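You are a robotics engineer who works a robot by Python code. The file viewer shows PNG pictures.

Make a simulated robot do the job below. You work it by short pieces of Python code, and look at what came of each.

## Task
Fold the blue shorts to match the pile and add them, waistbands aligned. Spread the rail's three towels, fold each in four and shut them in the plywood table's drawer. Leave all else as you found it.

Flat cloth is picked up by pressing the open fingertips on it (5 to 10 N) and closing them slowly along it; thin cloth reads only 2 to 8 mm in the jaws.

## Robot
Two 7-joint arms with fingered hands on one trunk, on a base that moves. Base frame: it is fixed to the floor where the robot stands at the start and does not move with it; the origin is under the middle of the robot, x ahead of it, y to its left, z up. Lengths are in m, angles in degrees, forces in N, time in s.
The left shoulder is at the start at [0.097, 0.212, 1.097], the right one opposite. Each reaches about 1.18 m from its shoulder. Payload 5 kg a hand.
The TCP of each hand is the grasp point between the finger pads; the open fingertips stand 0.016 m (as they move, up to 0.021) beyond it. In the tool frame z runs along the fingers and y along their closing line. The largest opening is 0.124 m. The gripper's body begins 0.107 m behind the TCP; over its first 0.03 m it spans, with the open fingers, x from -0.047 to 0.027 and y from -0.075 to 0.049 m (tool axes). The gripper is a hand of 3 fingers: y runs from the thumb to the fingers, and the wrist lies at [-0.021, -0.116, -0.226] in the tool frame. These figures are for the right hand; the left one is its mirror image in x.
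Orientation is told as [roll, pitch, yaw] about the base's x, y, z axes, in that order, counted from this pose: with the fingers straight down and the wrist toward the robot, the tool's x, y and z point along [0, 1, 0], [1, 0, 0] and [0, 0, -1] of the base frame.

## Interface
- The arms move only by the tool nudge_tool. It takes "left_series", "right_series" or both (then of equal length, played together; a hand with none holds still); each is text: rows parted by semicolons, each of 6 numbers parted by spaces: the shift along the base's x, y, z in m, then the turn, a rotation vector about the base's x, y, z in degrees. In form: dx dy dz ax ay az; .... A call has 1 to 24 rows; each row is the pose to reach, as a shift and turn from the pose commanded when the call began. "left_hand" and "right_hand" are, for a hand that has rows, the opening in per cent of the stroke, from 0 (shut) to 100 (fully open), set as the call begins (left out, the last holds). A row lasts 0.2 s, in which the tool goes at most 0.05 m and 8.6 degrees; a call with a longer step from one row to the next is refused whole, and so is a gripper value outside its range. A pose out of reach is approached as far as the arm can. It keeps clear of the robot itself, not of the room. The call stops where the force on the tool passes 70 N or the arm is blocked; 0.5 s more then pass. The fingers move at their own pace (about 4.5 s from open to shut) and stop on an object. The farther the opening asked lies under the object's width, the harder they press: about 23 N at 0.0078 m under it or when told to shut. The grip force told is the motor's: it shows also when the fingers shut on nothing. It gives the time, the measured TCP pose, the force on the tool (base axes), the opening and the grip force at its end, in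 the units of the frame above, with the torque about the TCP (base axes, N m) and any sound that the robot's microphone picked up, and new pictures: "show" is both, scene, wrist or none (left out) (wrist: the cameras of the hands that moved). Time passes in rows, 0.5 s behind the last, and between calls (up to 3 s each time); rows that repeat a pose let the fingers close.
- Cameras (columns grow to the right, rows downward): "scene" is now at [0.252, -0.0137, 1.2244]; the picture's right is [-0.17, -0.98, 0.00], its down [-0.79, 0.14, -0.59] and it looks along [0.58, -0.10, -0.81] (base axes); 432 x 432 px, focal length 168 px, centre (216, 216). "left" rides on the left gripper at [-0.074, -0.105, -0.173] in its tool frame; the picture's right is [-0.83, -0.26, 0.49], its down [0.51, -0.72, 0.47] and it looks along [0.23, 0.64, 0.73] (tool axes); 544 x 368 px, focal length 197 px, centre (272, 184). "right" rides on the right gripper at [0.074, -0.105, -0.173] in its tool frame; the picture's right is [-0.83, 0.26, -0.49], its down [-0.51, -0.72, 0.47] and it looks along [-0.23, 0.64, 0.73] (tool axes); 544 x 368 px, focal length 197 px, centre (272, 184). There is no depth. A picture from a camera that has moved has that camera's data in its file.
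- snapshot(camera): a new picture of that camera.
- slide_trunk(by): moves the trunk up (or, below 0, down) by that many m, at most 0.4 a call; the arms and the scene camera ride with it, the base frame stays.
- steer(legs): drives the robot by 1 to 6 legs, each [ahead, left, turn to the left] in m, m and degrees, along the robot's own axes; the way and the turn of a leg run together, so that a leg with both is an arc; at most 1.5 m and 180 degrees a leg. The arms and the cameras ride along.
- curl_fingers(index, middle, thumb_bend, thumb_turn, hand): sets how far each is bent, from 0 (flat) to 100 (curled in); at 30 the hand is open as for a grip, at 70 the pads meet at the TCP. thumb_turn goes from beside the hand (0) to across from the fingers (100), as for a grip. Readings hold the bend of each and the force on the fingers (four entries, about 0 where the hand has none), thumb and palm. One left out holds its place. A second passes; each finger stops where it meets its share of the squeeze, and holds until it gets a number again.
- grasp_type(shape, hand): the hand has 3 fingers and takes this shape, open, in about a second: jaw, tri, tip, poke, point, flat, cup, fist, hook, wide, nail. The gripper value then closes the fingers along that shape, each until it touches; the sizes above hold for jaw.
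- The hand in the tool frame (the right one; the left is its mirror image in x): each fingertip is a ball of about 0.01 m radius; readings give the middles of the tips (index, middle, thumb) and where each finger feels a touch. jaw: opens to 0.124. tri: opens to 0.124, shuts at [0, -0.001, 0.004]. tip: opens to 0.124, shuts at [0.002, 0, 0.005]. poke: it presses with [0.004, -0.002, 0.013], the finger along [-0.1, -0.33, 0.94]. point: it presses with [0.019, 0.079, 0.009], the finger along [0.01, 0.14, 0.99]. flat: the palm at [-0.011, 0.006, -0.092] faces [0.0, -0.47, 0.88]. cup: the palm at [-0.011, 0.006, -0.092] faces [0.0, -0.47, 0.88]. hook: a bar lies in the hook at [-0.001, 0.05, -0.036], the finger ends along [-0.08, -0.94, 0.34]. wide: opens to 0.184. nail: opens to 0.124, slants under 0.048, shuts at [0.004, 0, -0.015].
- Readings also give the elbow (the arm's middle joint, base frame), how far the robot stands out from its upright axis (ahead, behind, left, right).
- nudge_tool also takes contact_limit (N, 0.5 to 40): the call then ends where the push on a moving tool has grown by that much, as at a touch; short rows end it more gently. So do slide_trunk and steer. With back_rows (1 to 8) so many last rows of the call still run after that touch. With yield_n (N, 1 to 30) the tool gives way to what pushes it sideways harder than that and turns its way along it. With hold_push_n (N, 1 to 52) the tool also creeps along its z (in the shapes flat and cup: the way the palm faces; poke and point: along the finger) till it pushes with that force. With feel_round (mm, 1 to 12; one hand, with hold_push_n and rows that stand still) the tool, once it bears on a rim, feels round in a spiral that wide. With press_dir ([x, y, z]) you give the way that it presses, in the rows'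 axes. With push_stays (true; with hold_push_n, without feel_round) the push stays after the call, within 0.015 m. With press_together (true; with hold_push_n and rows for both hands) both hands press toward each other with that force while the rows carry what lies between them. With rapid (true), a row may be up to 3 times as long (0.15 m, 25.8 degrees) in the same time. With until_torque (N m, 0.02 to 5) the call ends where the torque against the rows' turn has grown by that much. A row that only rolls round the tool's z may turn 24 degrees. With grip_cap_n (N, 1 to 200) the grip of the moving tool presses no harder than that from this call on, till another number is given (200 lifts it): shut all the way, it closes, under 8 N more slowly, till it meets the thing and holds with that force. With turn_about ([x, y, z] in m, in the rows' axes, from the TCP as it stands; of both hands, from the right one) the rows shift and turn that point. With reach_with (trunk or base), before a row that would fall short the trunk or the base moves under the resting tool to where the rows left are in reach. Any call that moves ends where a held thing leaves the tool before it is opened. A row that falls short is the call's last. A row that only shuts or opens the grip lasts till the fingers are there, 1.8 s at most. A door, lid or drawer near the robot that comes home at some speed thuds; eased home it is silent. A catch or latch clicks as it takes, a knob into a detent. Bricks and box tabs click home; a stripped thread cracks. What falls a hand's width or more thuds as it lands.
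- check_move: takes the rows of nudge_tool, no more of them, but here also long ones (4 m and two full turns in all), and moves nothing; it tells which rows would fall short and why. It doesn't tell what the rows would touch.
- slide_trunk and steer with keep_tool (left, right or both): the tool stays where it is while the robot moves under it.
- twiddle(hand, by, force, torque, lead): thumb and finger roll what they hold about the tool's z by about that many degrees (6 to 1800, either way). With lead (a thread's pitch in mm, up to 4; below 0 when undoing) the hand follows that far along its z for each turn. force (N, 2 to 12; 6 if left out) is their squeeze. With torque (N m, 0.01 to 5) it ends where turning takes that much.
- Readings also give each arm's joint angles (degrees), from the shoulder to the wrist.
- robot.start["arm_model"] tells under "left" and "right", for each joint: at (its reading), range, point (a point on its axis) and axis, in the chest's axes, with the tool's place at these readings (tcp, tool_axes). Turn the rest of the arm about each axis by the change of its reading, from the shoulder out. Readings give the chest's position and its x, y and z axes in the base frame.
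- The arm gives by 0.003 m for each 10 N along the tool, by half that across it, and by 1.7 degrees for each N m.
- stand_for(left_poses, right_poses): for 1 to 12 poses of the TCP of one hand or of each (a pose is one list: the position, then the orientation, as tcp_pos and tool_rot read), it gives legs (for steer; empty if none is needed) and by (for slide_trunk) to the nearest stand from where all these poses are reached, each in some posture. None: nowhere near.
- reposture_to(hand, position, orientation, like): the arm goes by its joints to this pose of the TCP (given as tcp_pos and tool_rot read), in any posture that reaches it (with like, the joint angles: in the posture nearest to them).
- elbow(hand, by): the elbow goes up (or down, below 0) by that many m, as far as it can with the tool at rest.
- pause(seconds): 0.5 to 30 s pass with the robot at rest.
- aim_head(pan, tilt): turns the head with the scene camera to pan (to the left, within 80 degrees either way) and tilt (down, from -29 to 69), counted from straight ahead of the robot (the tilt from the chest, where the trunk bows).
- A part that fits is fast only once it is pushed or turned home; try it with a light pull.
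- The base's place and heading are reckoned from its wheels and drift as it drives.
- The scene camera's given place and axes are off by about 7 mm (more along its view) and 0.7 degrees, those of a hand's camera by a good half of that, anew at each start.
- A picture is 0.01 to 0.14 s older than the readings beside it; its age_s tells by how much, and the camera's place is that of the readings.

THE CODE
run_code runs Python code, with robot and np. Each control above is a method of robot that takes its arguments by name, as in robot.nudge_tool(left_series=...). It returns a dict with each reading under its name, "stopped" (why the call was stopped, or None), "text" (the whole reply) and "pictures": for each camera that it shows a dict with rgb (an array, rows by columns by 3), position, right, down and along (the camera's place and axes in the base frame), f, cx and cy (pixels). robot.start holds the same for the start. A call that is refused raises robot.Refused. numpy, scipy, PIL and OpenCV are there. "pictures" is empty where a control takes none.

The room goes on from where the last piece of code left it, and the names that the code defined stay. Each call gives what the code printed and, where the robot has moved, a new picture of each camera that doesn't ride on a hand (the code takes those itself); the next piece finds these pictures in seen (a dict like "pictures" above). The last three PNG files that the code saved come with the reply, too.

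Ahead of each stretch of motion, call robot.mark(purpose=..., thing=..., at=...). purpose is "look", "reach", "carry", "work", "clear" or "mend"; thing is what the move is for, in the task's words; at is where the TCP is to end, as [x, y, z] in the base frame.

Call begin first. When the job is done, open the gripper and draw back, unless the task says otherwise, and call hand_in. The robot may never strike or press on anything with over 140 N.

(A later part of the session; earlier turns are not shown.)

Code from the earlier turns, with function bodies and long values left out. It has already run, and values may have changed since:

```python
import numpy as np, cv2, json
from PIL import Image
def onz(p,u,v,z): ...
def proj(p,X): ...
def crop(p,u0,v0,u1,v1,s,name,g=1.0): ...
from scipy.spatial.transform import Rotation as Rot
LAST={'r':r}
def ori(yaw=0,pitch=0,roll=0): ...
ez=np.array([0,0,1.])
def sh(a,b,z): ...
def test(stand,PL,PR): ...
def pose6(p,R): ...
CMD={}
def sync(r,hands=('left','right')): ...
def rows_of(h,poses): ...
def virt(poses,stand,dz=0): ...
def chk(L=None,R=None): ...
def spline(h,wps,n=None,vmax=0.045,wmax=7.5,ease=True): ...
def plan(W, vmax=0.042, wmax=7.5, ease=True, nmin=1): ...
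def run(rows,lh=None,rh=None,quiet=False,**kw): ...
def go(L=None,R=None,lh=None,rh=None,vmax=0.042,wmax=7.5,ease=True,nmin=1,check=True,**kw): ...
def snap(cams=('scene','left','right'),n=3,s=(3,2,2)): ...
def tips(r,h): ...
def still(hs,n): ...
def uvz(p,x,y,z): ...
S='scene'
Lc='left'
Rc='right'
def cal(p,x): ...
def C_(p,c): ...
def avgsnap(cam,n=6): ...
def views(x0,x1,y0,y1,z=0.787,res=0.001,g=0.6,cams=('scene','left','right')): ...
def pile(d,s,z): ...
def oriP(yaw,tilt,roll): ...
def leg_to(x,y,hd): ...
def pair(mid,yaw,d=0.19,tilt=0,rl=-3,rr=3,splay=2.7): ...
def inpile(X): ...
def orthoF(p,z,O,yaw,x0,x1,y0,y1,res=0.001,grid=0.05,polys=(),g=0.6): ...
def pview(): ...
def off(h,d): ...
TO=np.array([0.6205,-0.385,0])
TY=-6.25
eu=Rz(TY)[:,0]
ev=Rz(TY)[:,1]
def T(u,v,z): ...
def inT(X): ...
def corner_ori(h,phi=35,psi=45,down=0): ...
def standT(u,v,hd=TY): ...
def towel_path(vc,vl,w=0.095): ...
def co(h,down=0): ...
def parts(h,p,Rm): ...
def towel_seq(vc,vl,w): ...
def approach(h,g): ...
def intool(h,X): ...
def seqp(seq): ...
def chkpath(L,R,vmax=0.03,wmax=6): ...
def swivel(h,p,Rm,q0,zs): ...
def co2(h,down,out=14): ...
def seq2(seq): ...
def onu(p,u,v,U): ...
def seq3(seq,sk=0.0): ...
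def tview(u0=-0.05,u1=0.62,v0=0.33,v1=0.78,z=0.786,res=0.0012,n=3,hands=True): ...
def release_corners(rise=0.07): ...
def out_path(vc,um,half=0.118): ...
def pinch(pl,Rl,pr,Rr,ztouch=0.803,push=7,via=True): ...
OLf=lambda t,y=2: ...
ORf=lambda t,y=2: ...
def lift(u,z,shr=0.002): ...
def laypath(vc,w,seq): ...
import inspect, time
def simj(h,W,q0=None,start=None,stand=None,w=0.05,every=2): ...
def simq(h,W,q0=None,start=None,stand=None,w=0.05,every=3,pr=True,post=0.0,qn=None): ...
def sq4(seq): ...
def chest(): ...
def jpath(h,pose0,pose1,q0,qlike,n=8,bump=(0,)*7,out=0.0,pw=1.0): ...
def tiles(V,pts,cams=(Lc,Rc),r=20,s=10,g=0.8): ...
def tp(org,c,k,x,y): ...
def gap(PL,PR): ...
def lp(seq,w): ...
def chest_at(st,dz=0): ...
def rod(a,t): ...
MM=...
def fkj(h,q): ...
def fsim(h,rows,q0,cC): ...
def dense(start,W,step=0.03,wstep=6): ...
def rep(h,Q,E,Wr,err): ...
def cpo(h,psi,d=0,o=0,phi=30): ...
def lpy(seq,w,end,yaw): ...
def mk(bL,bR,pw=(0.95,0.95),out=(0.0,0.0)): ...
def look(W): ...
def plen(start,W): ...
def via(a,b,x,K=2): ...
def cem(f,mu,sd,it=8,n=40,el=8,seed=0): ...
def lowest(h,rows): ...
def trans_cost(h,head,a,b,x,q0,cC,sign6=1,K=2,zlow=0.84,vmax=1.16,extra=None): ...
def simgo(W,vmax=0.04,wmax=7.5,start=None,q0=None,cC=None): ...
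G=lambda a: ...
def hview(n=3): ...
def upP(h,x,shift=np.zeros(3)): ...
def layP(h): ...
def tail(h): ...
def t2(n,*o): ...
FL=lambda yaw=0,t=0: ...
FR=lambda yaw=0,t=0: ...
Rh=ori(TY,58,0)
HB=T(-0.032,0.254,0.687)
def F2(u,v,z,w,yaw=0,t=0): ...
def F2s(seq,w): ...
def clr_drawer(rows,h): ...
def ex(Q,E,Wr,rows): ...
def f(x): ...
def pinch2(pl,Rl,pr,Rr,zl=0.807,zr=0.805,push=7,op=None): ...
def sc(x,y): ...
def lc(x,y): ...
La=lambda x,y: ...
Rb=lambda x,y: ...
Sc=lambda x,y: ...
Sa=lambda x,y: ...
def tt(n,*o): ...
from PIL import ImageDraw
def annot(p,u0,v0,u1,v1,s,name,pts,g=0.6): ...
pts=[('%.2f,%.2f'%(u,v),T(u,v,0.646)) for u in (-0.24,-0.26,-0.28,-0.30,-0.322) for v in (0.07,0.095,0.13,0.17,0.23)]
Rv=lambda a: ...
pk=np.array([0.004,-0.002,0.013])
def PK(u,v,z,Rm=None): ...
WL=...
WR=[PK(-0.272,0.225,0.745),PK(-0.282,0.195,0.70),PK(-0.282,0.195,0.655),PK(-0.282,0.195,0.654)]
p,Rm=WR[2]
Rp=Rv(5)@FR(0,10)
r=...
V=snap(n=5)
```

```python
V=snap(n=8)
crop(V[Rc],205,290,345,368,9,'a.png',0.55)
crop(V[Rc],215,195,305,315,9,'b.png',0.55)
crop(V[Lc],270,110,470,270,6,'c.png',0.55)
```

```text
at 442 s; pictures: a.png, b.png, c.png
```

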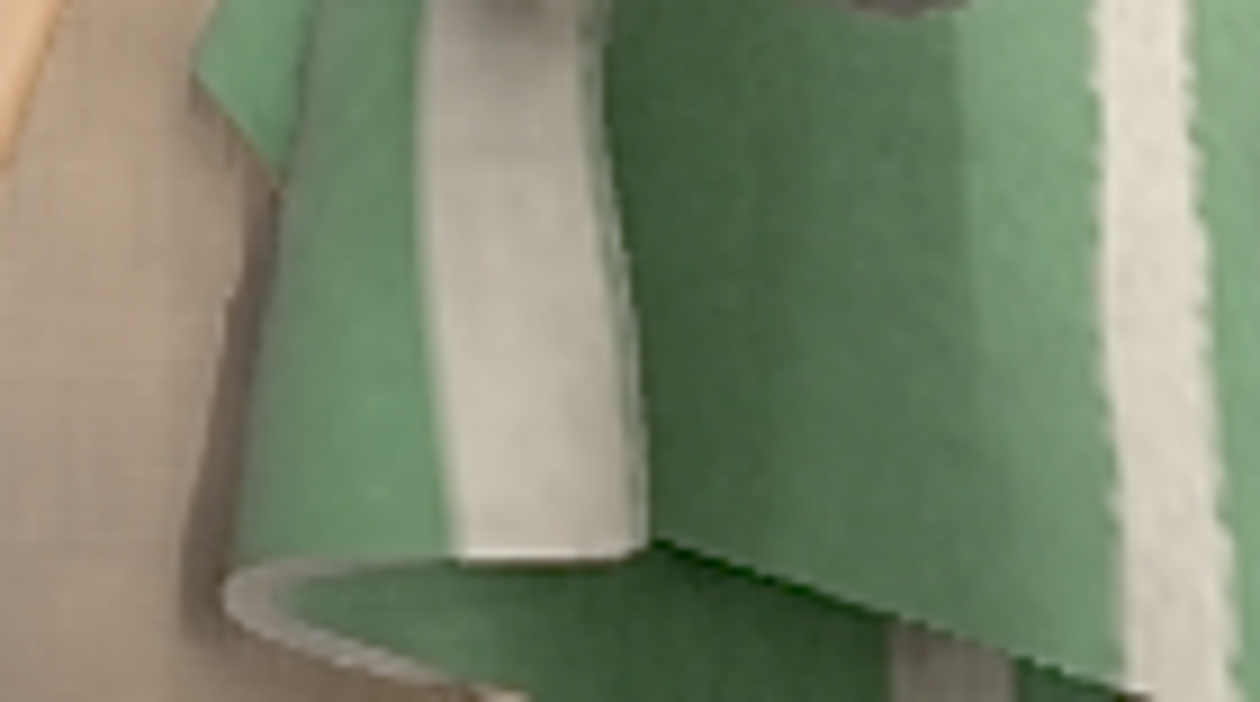

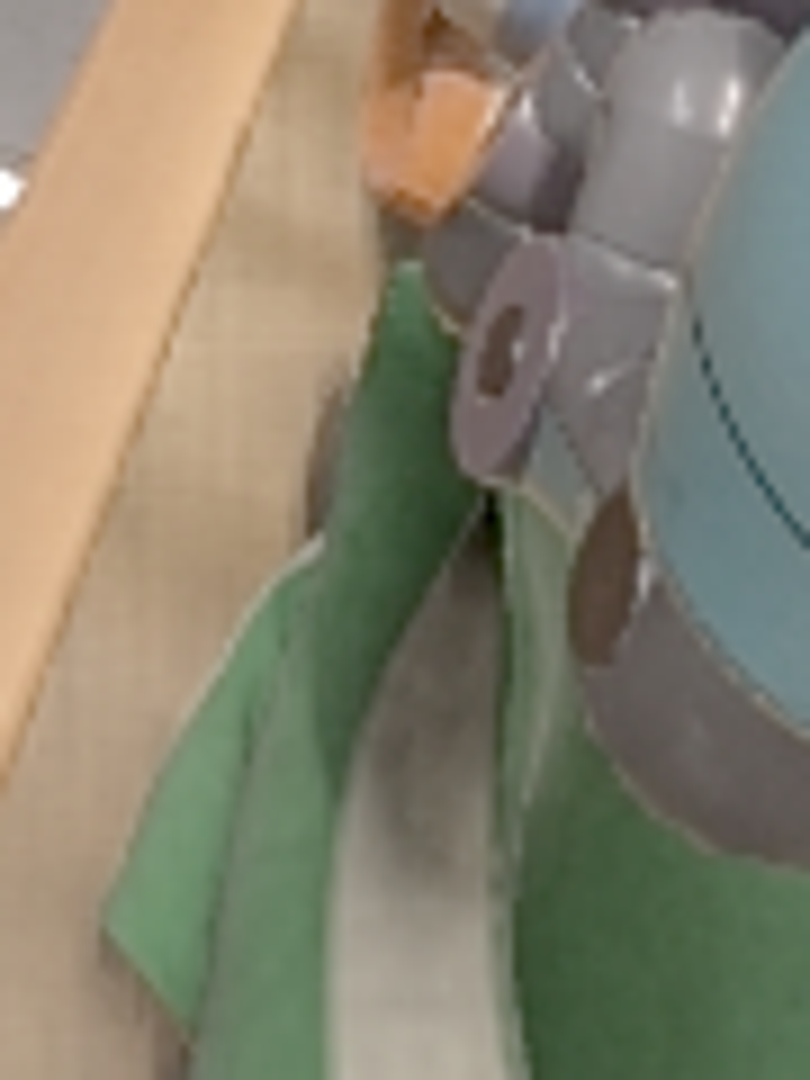

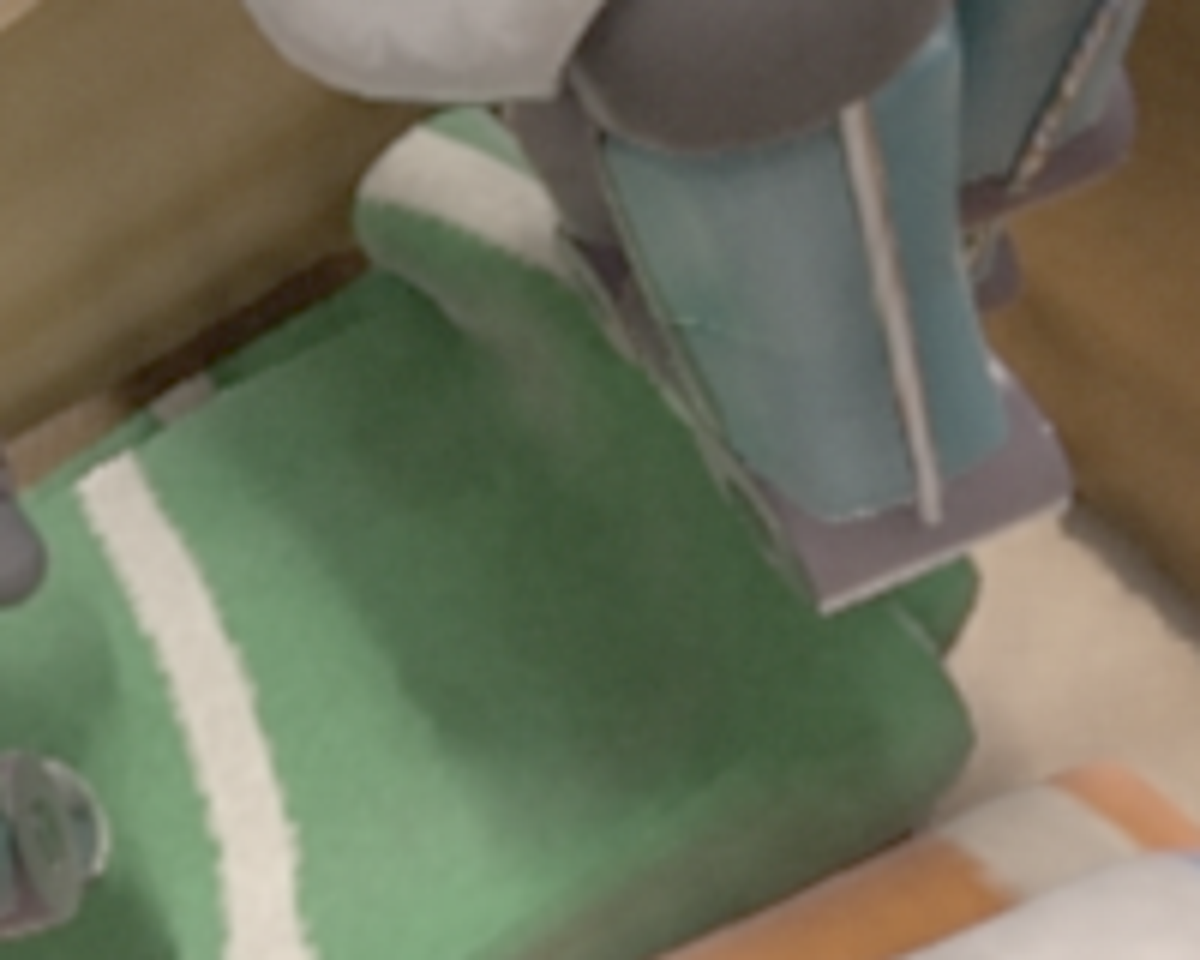

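```python
r=LAST['r']; p,Rm=CMD[Rc]
tip=p+Rm@np.array(r['right_fingertips'][0]); print(inT(tip).round(4))
pts=[('%.3f'%z,np.r_[tip[:2],z]) for z in (tip[2],0.69,0.675,0.66,0.645)]
pts+=[('c',T(-0.288,0.214,0.666)),('s',T(-0.271,0.179,0.68)),('l',T(-0.293,0.129,0.648))]
pts+=[('b%.3f'%z,T(-0.283,0.17,z)) for z in (0.675,0.66,0.645)]
annot(V[Rc],215,195,305,315,9,'b.png',pts,0.55)
Rb2=lambda x,y:(V[Rc],215+x/9,195+y/9); Ra2=lambda x,y:(V[Rc],205+x/9,290+y/9); Lc2=lambda x,y:(V[Lc],270+x/6,110+y/6)
tt('corner',Rb2(400,265),Lc2(975,570))
tt('stripe r near',Ra2(462,558),Lc2(415,128))
tt('stripe r far',Ra2(640,552),Lc2(360,195))
tt('mid stripe r',Ra2(1125,690),Lc2(132,452))
print(inT(onz(*Ra2(225,595),0.66)).round(3),inT(onz(*Ra2(520,695),0.648)).round(3))
```

```text
[-0.2828  0.1899  0.7097]
corner [-0.287  0.219  0.664] [0.0022, 0.0022]
stripe r near [-0.265  0.087  0.679] [0.0015, 0.0015]
stripe r far [-0.247  0.093  0.676] [0.0023, 0.0023]
mid stripe r [-0.17   0.1    0.645] [0.0026, 0.0026]
[-0.279  0.082  0.66 ] [-0.243  0.083  0.648]
at 442 s; pictures: b.png
```

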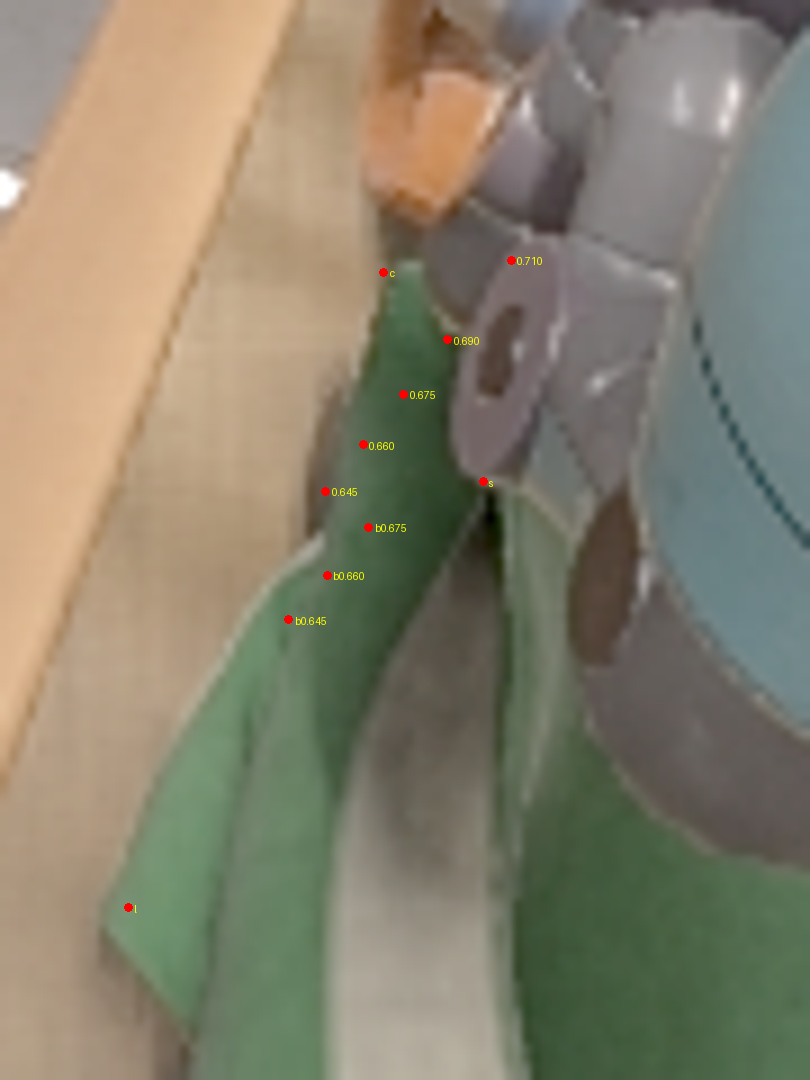

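```python
RL=Rv(-4)@FL(0,0)
robot.mark(purpose='work',thing='green towel',at=list(PK(-0.279,0.168,0.652)[0]))
r=go(L=[(T(-0.10,0.168,0.69),RL)],R=[PK(-0.280,0.17,0.685)],vmax=0.02)
r=run({Rc:[PK(-0.2795,0.168,z) for z in np.arange(0.68,0.638,-0.004)]},contact_limit=4)
print(inT(np.array(r['right_tcp_pos'])+CMD[Rc][1]@pk))
V=snap(n=4)
crop(V[Rc],150,160,400,368,4.5,'a.png',0.6)
```

```text
stopped=None | time_s=443.5 | Ltcp_pos=[0.5394, -0.2069, 0.6898] | Ltool_rot=[2.1, 0.3, -96.2] | Lft_force=[-0.1, -0.2, -0.4] | Lfinger_gap=0.0288 | Lgrip_force=0.1 | Lelbow=[0.554, 0.337, 1.016] | Rtcp_pos=[0.3662, -0.1865, 0.6979] | Rtool_rot=[7.2, -10.1, 82.2] | Rft_force=[0.0, 0.1, 0.0] | Rfinger_gap=0.0 | Rgrip_force=0.1 | Relbow=[0.1519, -0.5098, 1.227]
>> ["left joints allow a turn about the tool's z of: [100.0, -80.0]", "right joints allow a turn about the tool's z of: [40.0, -170.0]"]
!! stopped in row 10 (right hand): the force on the tool changed by as much as was asked; the commanded pose now lies on the row's line, as far along as the tool got []
stopped=stopped in row 10 (right hand): the force on the tool changed by as much as was asked; the commanded pose now lies on the row's line, as far along as the tool got | time_s=446.1 | Ltcp_pos=[0.5393, -0.2071, 0.6901] | Ltool_rot=[2.1, 0.3, -96.2] | Lft_force=[-0.1, -0.3, -0.4] | Lfinger_gap=0.0288 | Lgrip_force=0.1 | Lelbow=[0.554, 0.337, 1.016] | Rtcp_pos=[0.3659, -0.1882, 0.6651] | Rtool_rot=[7.1, -10.1, 82.2] | Rft_force=[-1.2, -0.5, 2.4] | Rfinger_gap=0.0 | Rgrip_force=0.1 | Relbow=[0.164, -0.5048, 1.2059]
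>> ["right joints allow a turn about the tool's z of: [90.0, -130.0]", "stopped in row 10 (right hand): the force on the tool changed by as much as was asked; the commanded pose now lies on the row's line, as far along as the tool got"]
[-0.2801  0.1683  0.6525]
at 446 s; pictures: scene, l.png, r.png, a.png
```

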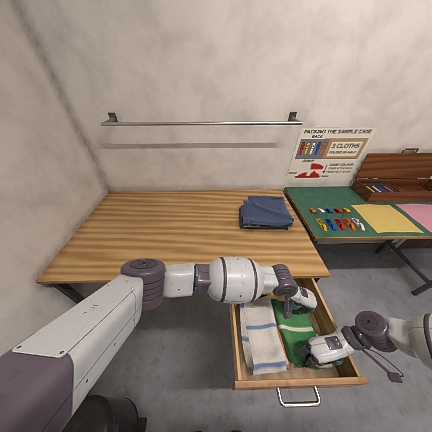

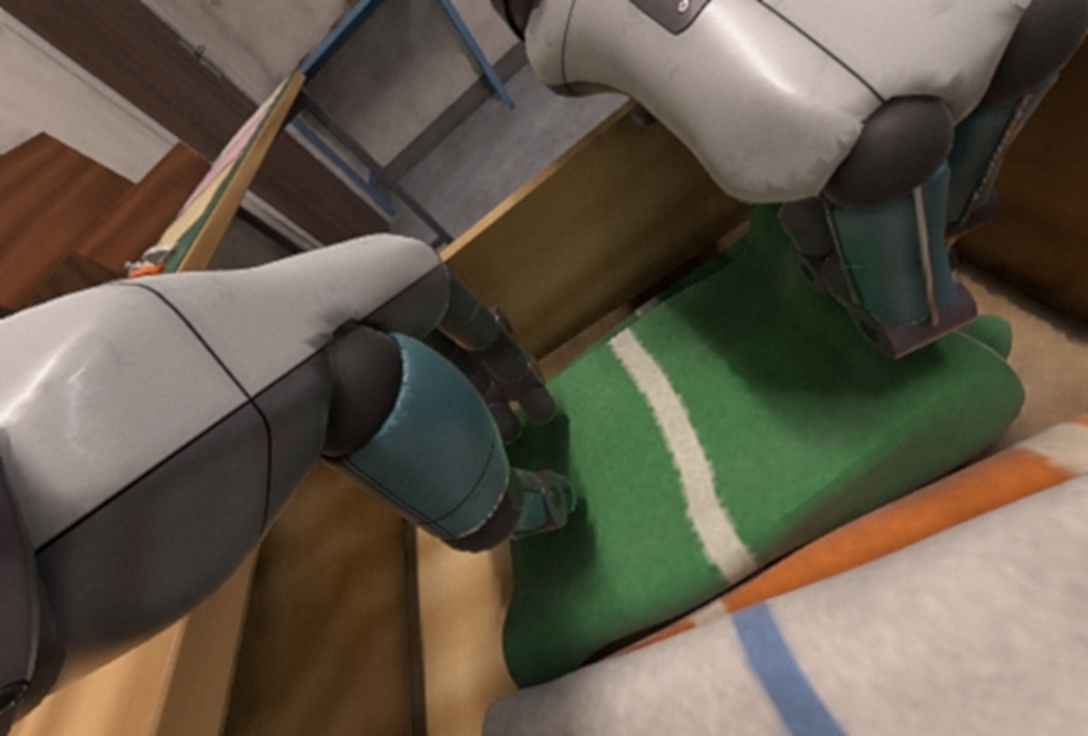

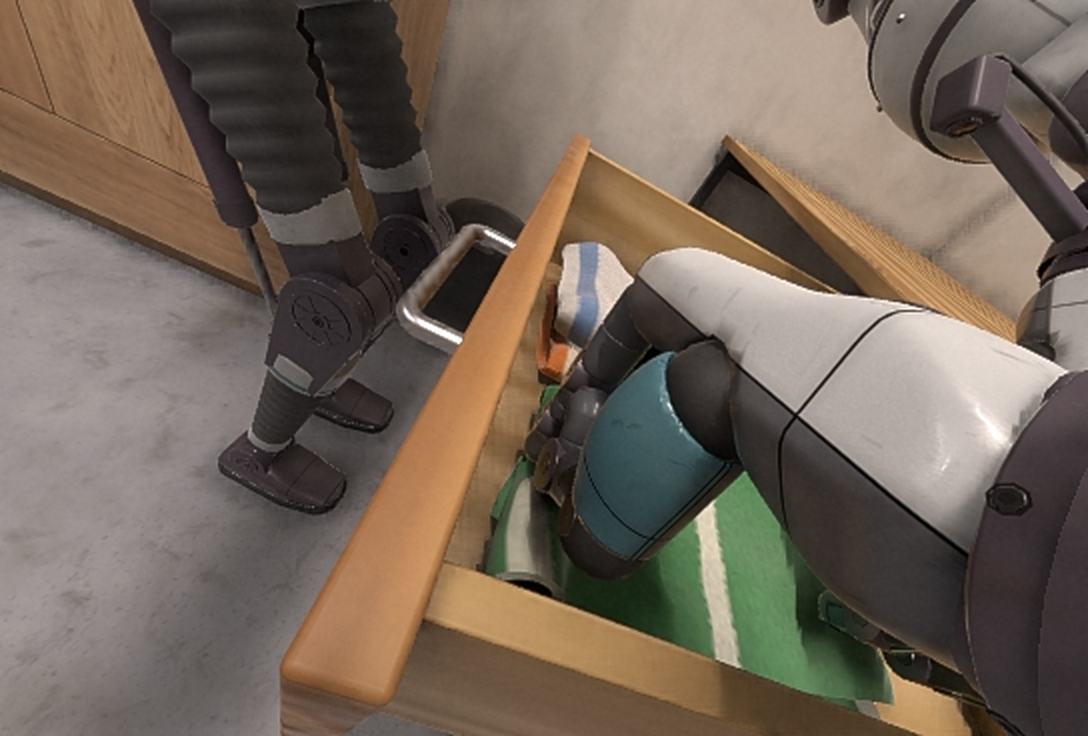

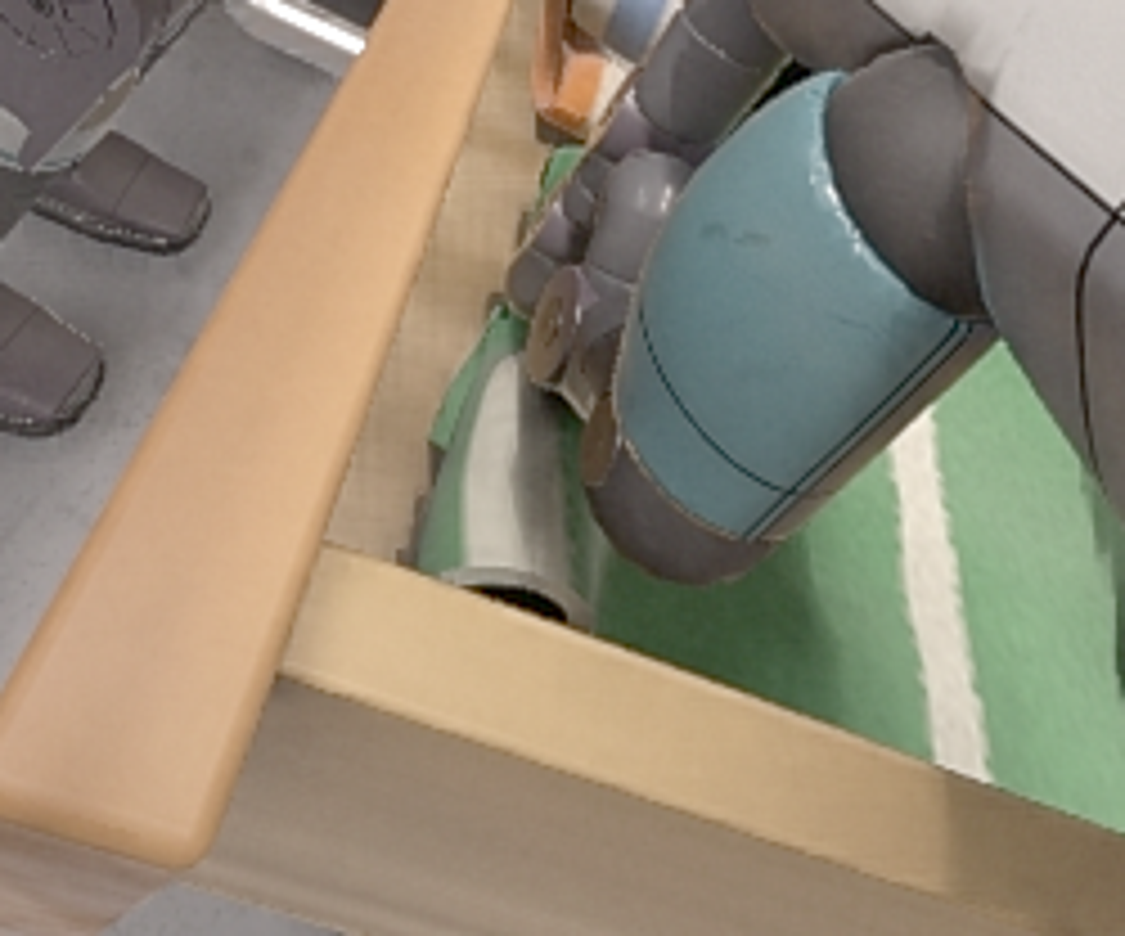

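```python
robot.mark(purpose='work',thing='green towel',at=list(T(-0.075,0.168,0.668)))
pR,RR_=CMD[Rc]
r=run({Lc:[(T(-0.10,0.168,z),RL) for z in (0.684,0.679,0.675)],Rc:[(pR-ez*0.0005*i,RR_) for i in (1,2,2.5)]})
r=run({Lc:[(T(-0.10,0.168,z),RL) for z in np.arange(0.672,0.655,-0.003)]},contact_limit=2)
pL=CMD[Lc][0]; print(inT(pL))
r=run({Lc:[(pL+eu*d,RL) for d in (0,0.004,0.01,0.016,0.022,0.026)]},hold_push_n=2.5)
print(inT(CMD[Lc][0]))
V=snap(n=4)
crop(V[Rc],150,160,400,368,4.5,'a.png',0.6)
```

```text
stopped=None | time_s=447.0 | Ltcp_pos=[0.5395, -0.2069, 0.675] | Ltool_rot=[2.1, 0.3, -96.2] | Lft_force=[-0.1, 0.3, 0.3] | Lfinger_gap=0.0288 | Lgrip_force=0.1 | Lelbow=[0.549, 0.335, 1.0099] | Rtcp_pos=[0.3667, -0.1877, 0.6642] | Rtool_rot=[7.2, -10.1, 82.2] | Rft_force=[-1.3, 0.2, 3.3] | Rfinger_gap=0.0 | Rgrip_force=0.0 | Relbow=[0.165, -0.505, 1.2049]
>> ["left joints allow a turn about the tool's z of: [100.0, -80.0]", "right joints allow a turn about the tool's z of: [90.0, -170.0]"]
!! stopped in row 3 (left hand): the force on the tool changed by as much as was asked; the commanded pose now lies on the row's line, as far along as the tool got []
stopped=stopped in row 3 (left hand): the force on the tool changed by as much as was asked; the commanded pose now lies on the row's line, as far along as the tool got | time_s=448.2 | Ltcp_pos=[0.5387, -0.2067, 0.6721] | Ltool_rot=[2.1, 0.3, -96.2] | Lft_force=[-0.5, 0.1, 2.0] | Lfinger_gap=0.0292 | Lgrip_force=0.0 | Lelbow=[0.5469, 0.3349, 1.0079] | Rtcp_pos=[0.3664, -0.1875, 0.6651] | Rtool_rot=[7.2, -10.1, 82.2] | Rft_force=[-0.4, 0.4, 1.8] | Rfinger_gap=0.0 | Rgrip_force=0.0 | Relbow=[0.1649, -0.505, 1.206]
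>> ["left joints allow a turn about the tool's z of: [100.0, -80.0]", "stopped in row 3 (left hand): the force on the tool changed by as much as was asked; the commanded pose now lies on the row's line, as far along as the tool got"]
[-0.1007  0.1683  0.6721]
stopped=None | time_s=450.1 | Ltcp_pos=[0.5651, -0.2099, 0.6721] | Ltool_rot=[2.0, -0.2, -96.3] | Lft_force=[-1.4, -0.3, 1.9] | Lfinger_gap=0.0288 | Lgrip_force=0.0 | Lelbow=[0.5508, 0.3301, 1.0139] | Rtcp_pos=[0.3663, -0.1877, 0.6646] | Rtool_rot=[7.1, -10.1, 82.2] | Rft_force=[-0.1, -0.3, -0.3] | Rfinger_gap=0.0 | Rgrip_force=0.0 | Relbow=[0.165, -0.505, 1.2049]
>> ["left joints allow a turn about the tool's z of: [90.0, -150.0]"]
[-0.0741  0.168   0.6721]
at 450 s; pictures: scene, l.png, r.png, a.png
```

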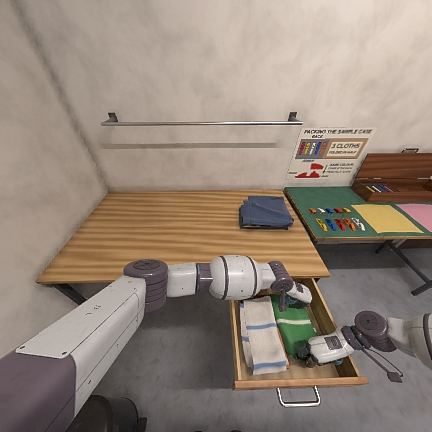

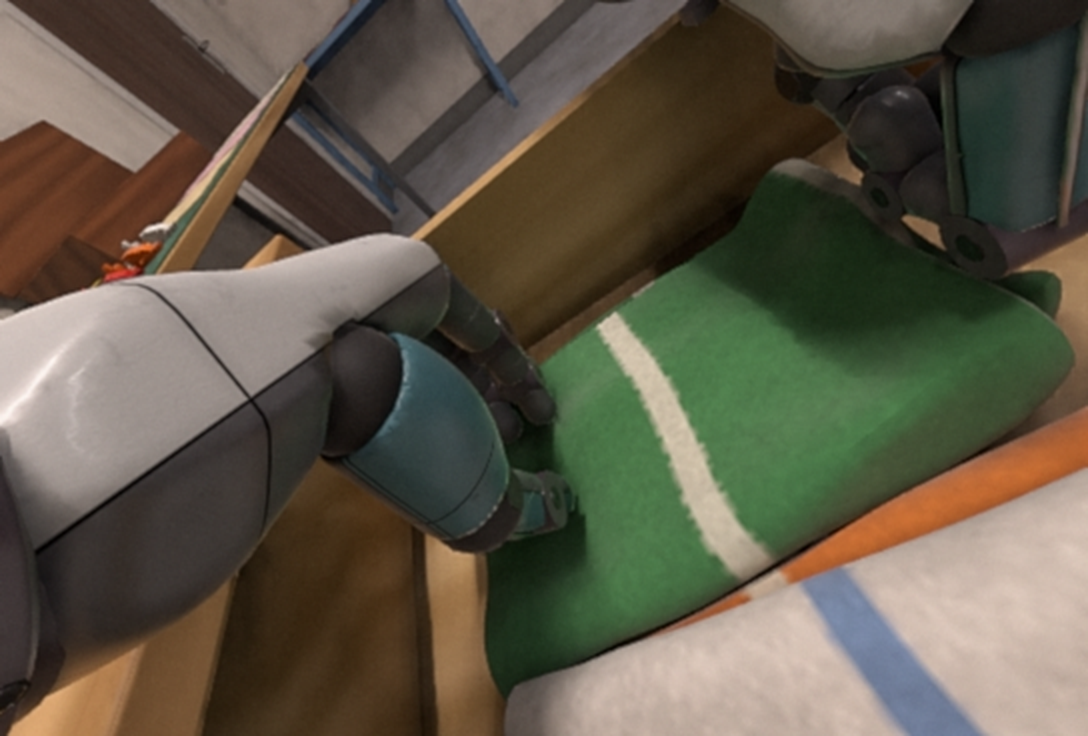

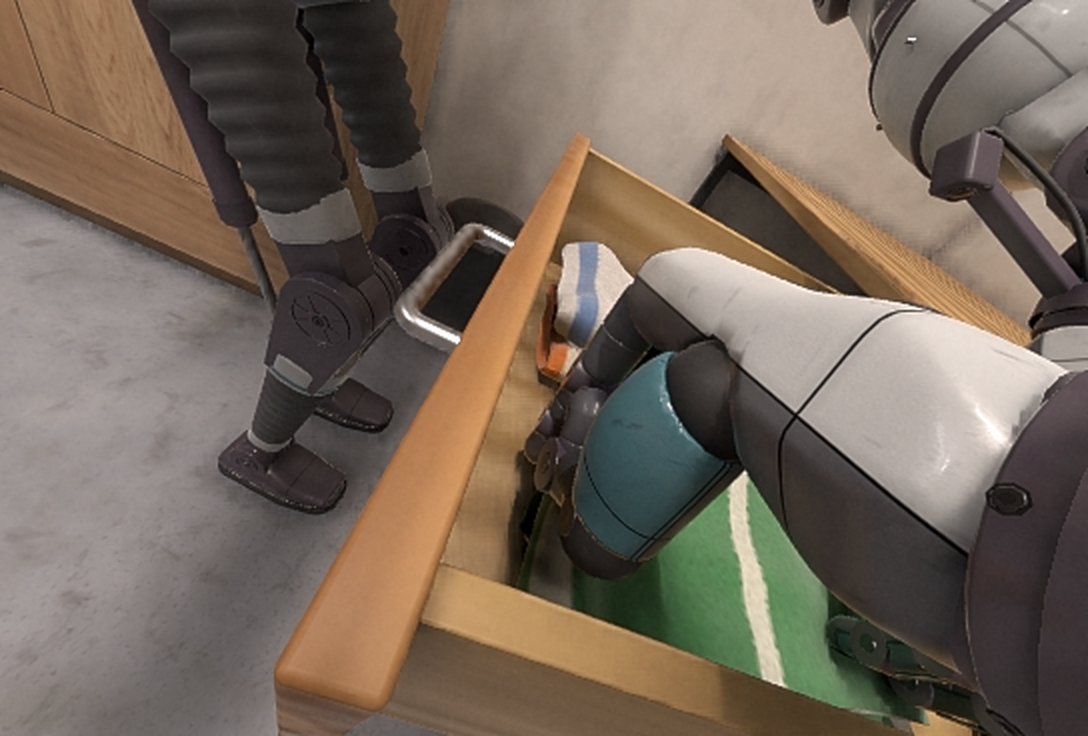

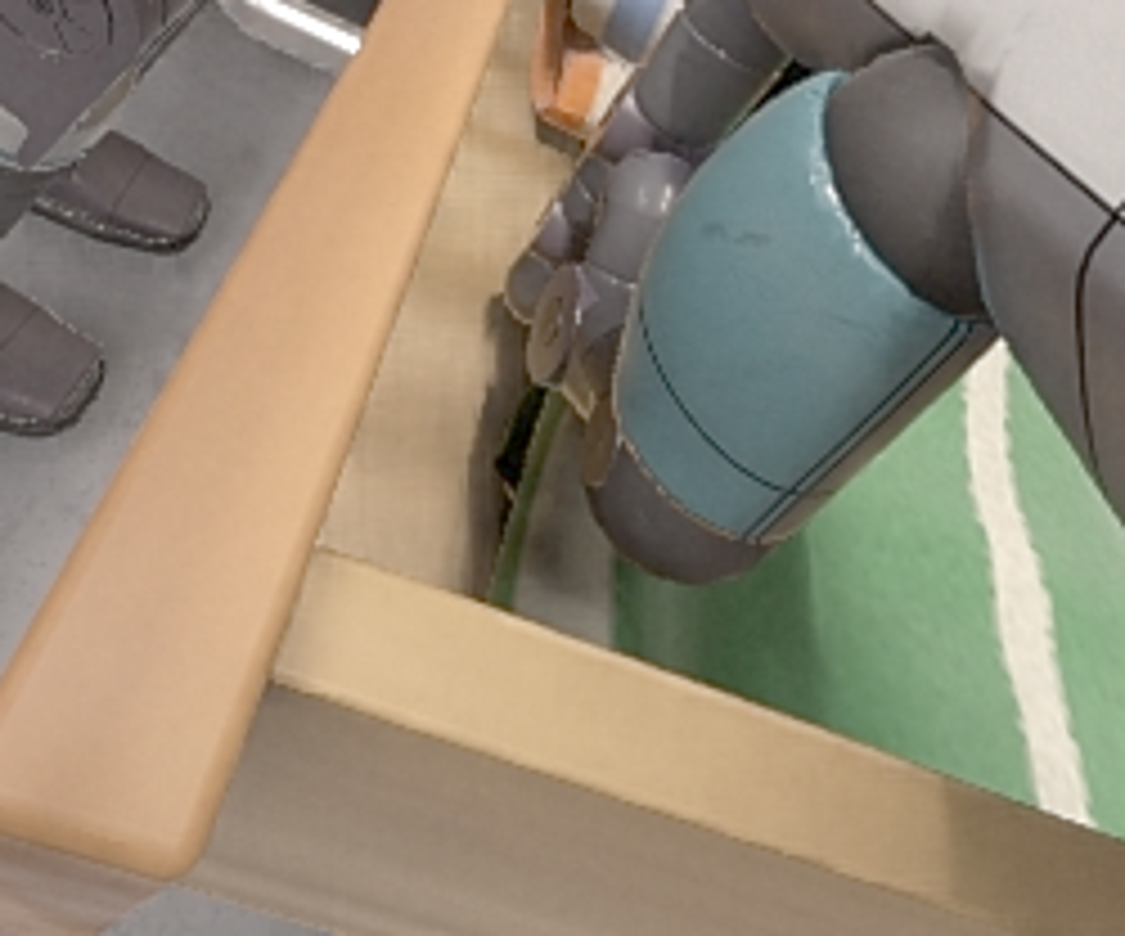

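```python
robot.mark(purpose='clear',thing='green towel',at=list(PK(-0.283,0.175,0.715)[0]))
r=go(L=[(T(-0.076,0.168,0.695),RL),(T(-0.09,0.19,0.76),FL(0,-3))],R=[PK(-0.283,0.168,0.675),PK(-0.283,0.18,0.715)],vmax=0.025)
V=snap(n=6)
crop(V[S],222,268,380,400,7,'a.png',0.7)
```

```text
stopped=None | time_s=451.8 | Ltcp_pos=[0.5518, -0.1861, 0.7591] | Ltool_rot=[-2.0, 3.3, -96.3] | Lft_force=[-0.5, -0.2, -0.4] | Lfinger_gap=0.0288 | Lgrip_force=0.1 | Lelbow=[0.5809, 0.351, 1.0539] | Rtcp_pos=[0.3653, -0.1758, 0.7279] | Rtool_rot=[7.2, -10.1, 82.6] | Rft_force=[-0.4, -0.3, -0.4] | Rfinger_gap=0.0 | Rgrip_force=0.0 | Relbow=[0.1391, -0.5129, 1.2401]
>> ["left joints allow a turn about the tool's z of: [120.0, -120.0]", "right joints allow a turn about the tool's z of: [30.0, -170.0]"]
at 452 s; pictures: scene, l.png, r.png, a.png
```

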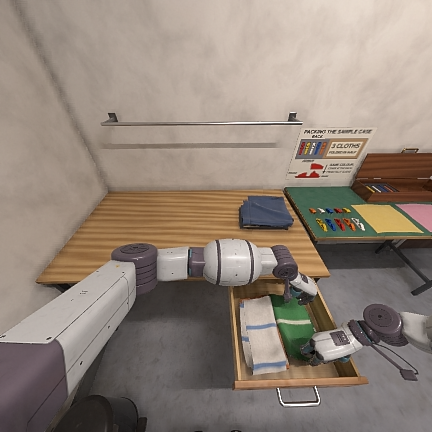

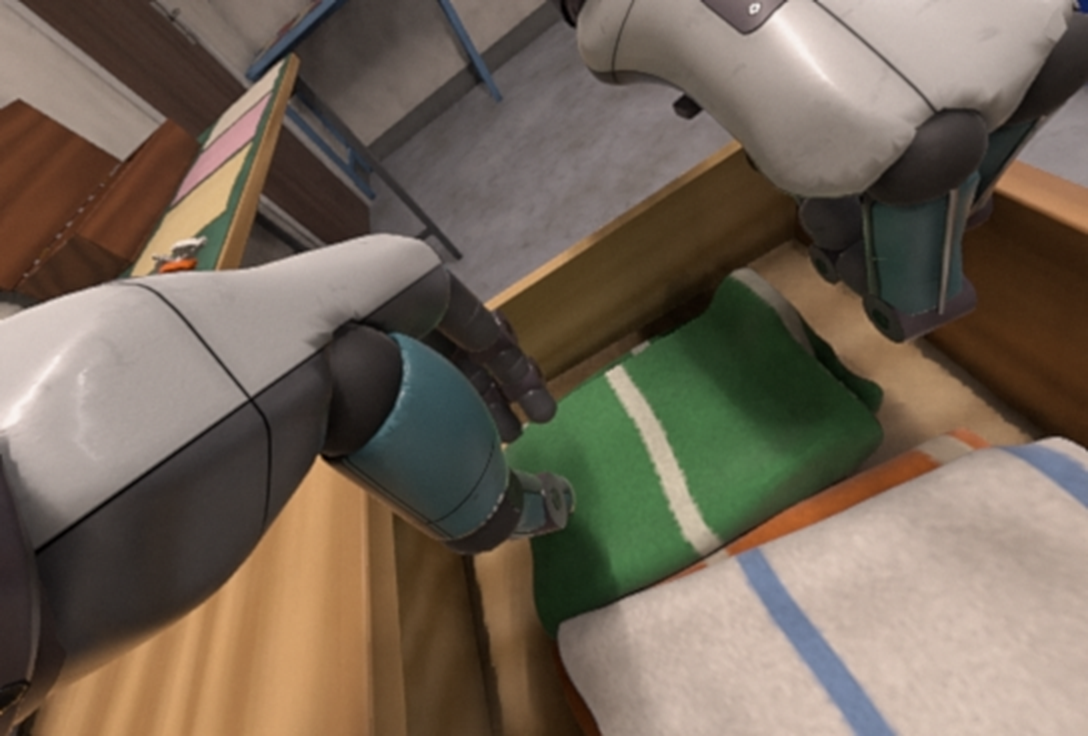

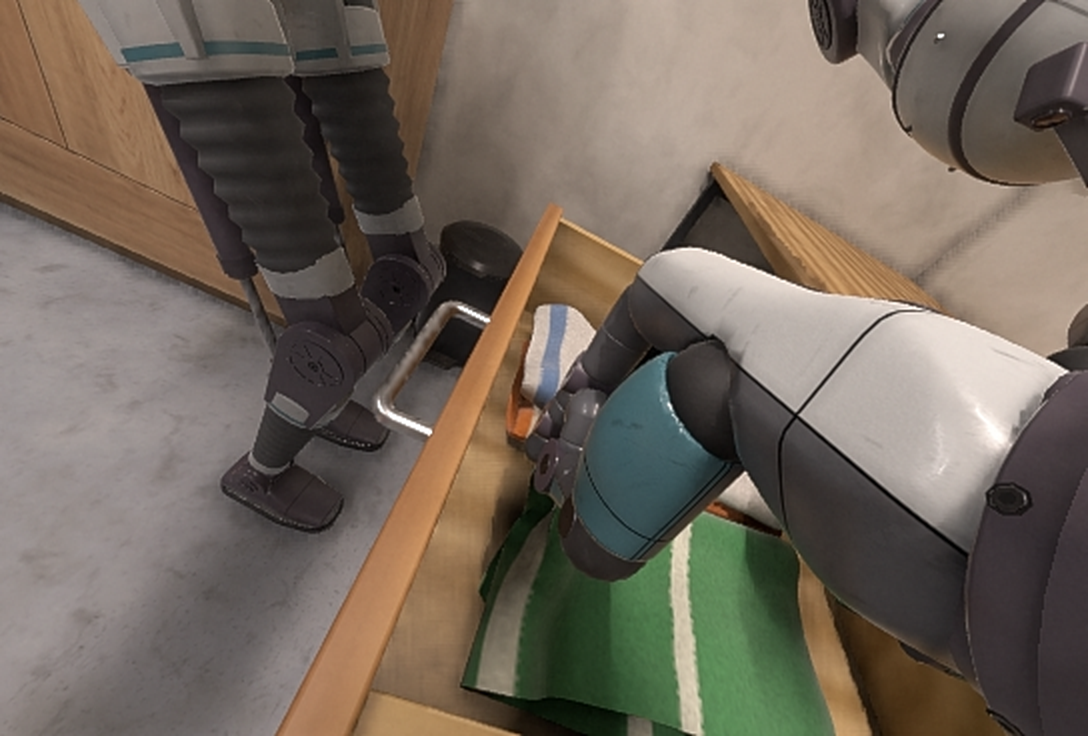

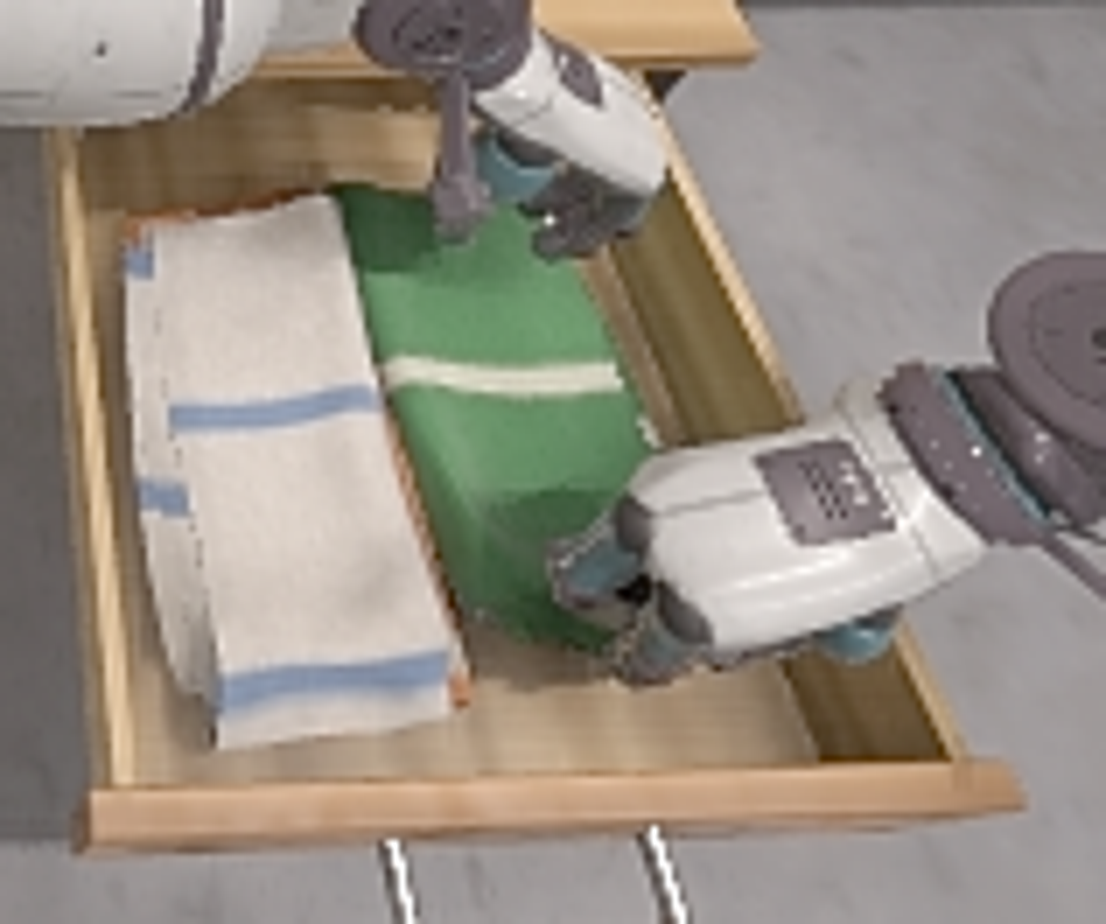

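```python
L2_=lambda x,y:(V[Lc],x/2,y/2); R2_=lambda x,y:(V[Rc],x/2,y/2)
tt('green stripe r',L2_(735,272),R2_(515,695))
tt('white stripe right end',L2_(1008,450),R2_(543,402),Sa(445,668))
tt('white stripe left end',R2_(560,307),Sa(220,695))
tt('white mid stripe r',L2_(750,553),Sa(378,397))
tt('white far r',L2_(562,625),Sa(332,197))
tt('handle right corner',R2_(381,413),(V[S],319,404)); tt('handle left corner',R2_(449,305),(V[S],281,406))
print(robot.start['left_tcp_pos'],robot.start['left_tool_rot'],robot.start['right_tcp_pos'],robot.start['right_tool_rot'])
print(LAST['r']['right_joint angles'],LAST['r']['left_joint angles'])
```

```text
green stripe r [-0.255  0.089  0.664] [0.0051, 0.0051]
white stripe right end [-0.279  0.263  0.681] [0.0077, 0.0049, 0.0038]
white stripe left end [-0.287  0.376  0.69 ] [0.0009, 0.0009]
white mid stripe r [-0.16   0.266  0.694] [0.0025, 0.0025]
white far r [-0.053  0.264  0.702] [0.0, 0.0]
handle right corner [-0.373  0.187  0.685] [0.0011, 0.0011]
handle left corner [-0.376  0.306  0.687] [0.001, 0.001]
[0.7298, 0.2332, 0.8299] [0.0, -0.2, 0.5] [0.6205, -0.4911, 0.8966] [-0.2, -0.3, 0.1]
[65.9, 83.4, -98.5, 115.7, 128.5, -36.1, -98.5] [78.6, 5.6, -93.1, 89.5, 63.1, -50.7, -4.9]
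at 452 s; pictures: none, as the robot has not moved
```

```python
print(inT(HB),Rh[:,2]@eu,Rh[2,2])
GH=T(-0.366,0.251,0.683); PRE=(GH-0.045*Rh[:,2],Rh)
def clr_front(rows,h=Rc,gap=0.045):
    pts=np.array([(0.074,-0.105,-0.173),(0,-gap,0.004),(0.009,gap,0.004),(-0.016,gap,0.004),(0,-0.06,-0.06),(0,0.055,-0.05),(-0.021,-0.116,-0.226),(0,-0.01,-0.12)]); rad=np.array([0.03,0.012,0.012,0.012,0.022,0.025,0.07,0.045])
    m=9
    for p,Rm in rows:
        X=p+pts@Rm.T; X=np.c_[(X-TO)@eu,(X-TO)@ev,X[:,2]]
        for lo,hi in (((-0.34,0.04,0.62),(-0.32,0.46,0.752)),((-0.34,0.055,0.62),(0,0.07,0.746)),((-0.32,0.07,0.62),(0,0.43,0.70))):
            d=np.linalg.norm(np.maximum(0,np.maximum(np.array(lo)-X,X-np.array(hi))),axis=1)-rad; m=min(m,d.min())
    return m
WR=[(T(-0.282,0.19,0.775),ori(TY+80,14,2)),(T(-0.31,0.205,0.815),ori(TY+50,32,0)),(T(-0.375,0.228,0.805),ori(TY+18,50,0)),(T(-0.408,0.246,0.755),ori(TY+3,57,0)),PRE]
RestL=(T(-0.15,0.68,0.90),ori(TY-15,15,0))
WL=[(T(-0.10,0.23,0.82),FL(3,-3)),(T(-0.11,0.34,0.87),ori(TY-70,3,0)),(T(-0.13,0.48,0.89),ori(TY-48,8,0)),(T(-0.145,0.61,0.90),ori(TY-26,13,0)),RestL]
print(chkpath(WL,WR)); o=simgo({Lc:WL,Rc:WR},0.04)
rows=plan({Lc:WL,Rc:WR},0.04,7.5); print(len(rows[Rc]),[round(clr_front([x]),3) for x in rows[Rc]])
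```

```text
[-0.032  0.254  0.687] 0.8480480961564257 -0.5299192642332048
left hand would fall short: row 17, 18, 19, 20, 21, 22 (row 17: joint 4 at its end (1 is at the shoulder); short by 0.01 m and 2.0 degrees; the last pose is in reach with
l elb v[0.74,1.16] zmin 1.06 | wrist v<=0.74 z>=1.01 | lim -6 step 7 err 0.0000 end [ 49.  73. -72. 150.  -5. -64.  77.] elb [-0.44  1.16  1.16] low 0.775
r elb v[-0.19,-0.05] zmin 0.98 | wrist v<=0.23 z>=0.73 | lim -107 step 24 err 0.0004 end [  42.   48. -136.  108.  271. -125. -236.] elb [-0.43 -0.05  0.98] low 0.659
17 [np.float64(0.021), np.float64(0.02), np.float64(0.017), np.float64(0.018), np.float64(0.022), np.float64(0.024), np.float64(0.023), np.float64(0.021), np.float64(0.026), np.float64(0.036), np.float64(0.047), np.float64(0.056), np.float64(0.06), np.float64(0.049), np.float64(0.035), np.float64(0.027), np.float64(0.025)]
at 452 s; pictures: scene
```

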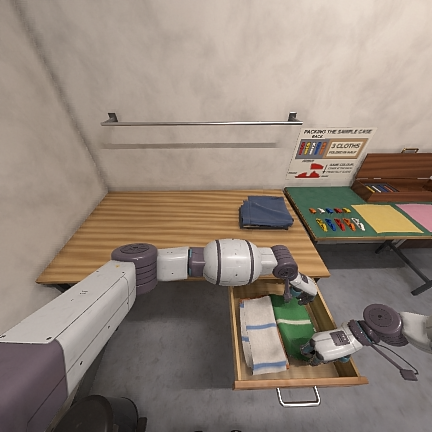

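```python
print(MM[Rc]['lo'],MM[Rc]['hi'],MM[Lc]['lo'],MM[Lc]['hi'])
qR=LAST['r']['right_joint angles']; qL=LAST['r']['left_joint angles']; cC=chest()
a=CMD[Rc]
def cost(x,K=3):
    W=via(a,PRE,x,K); rows=dense(a,W,0.03,7); Q,E,Wr,err=fsim(Rc,rows,qR,cC); m=MM[Rc]
    lim=min((Q-m['lo']).min(),(m['hi']-Q).min()); st=np.abs(np.diff(np.vstack([qR,Q]),axis=0)); l,an=plen(a,W)
    c=l+an/300+st.sum()/900+max(0,st.max()-14)/10+max(0,7-lim)/5+100*max(0,err-0.001)
    c+=0 if Q[-1,5]>0 else 1
    c+=40*max(0,0.018-clr_front(rows))
    return c
t0=time.time(); best=[]
for seed,mu in enumerate(([0.03,0.0,0.06,0,0,0, 0.03,0,0.10,0,0,0, 0,0,0.08,0,0,0],[0.05,0.04,0.06,15,0,10, 0.08,0.05,0.10,15,0,10, 0.02,0.02,0.08,0,0,0],[0.03,0.0,0.06,10,-10,10, 0.03,0,0.10,15,-20,20, 0,0,0.08,10,-10,15])):
    b=cem(cost,mu,[0.03,0.03,0.02,12,12,12]*3,it=10,n=40,seed=seed); best.append(b)
    W=via(a,PRE,b[1],3); rows=dense(a,W,0.03,7); print(round(b[0],2),rep(Rc,*fsim(Rc,rows,qR,cC)),plen(a,W),clr_front(rows),time.time()-t0)
    if time.time()-t0>60: break
```

```text
[ -66.  -23. -147.    2. -164. -115. -172.] [170. 147. 147. 144. 164. 115. 172.] [ -66.  -23. -147.    2. -164. -115. -172.] [170. 147. 147. 144. 164. 115. 172.]
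2.56 r elb v[-0.19,-0.09] zmin 1.01 | wrist v<=0.23 z>=0.73 | lim 3 step 16 err 0.0003 end [  20.   56. -106.  108.   81.  109.  -54.] (np.float64(0.43337717358359806), np.float64(136.80829438184597)) 0.021826609474021954 5.013478994369507
21.69 r elb v[-0.18,-0.09] zmin 1.04 | wrist v<=0.23 z>=0.73 | lim -88 step 14 err 0.0001 end [  -4.   56.  -75.  108.  252.  -94. -231.] (np.float64(0.43280102311032287), np.float64(124.08880644920424)) 0.01046767309411768 9.832331657409668
22.65 r elb v[-0.18,-0.09] zmin 1.02 | wrist v<=0.23 z>=0.73 | lim -93 step 11 err 0.0000 end [  10.   57.  -93.  108.  257. -102. -233.] (np.float64(0.3315460505377179), np.float64(134.44580433824657)) 0.00791093000765158 14.978896617889404
at 452 s; pictures: none, as the robot has not moved
```

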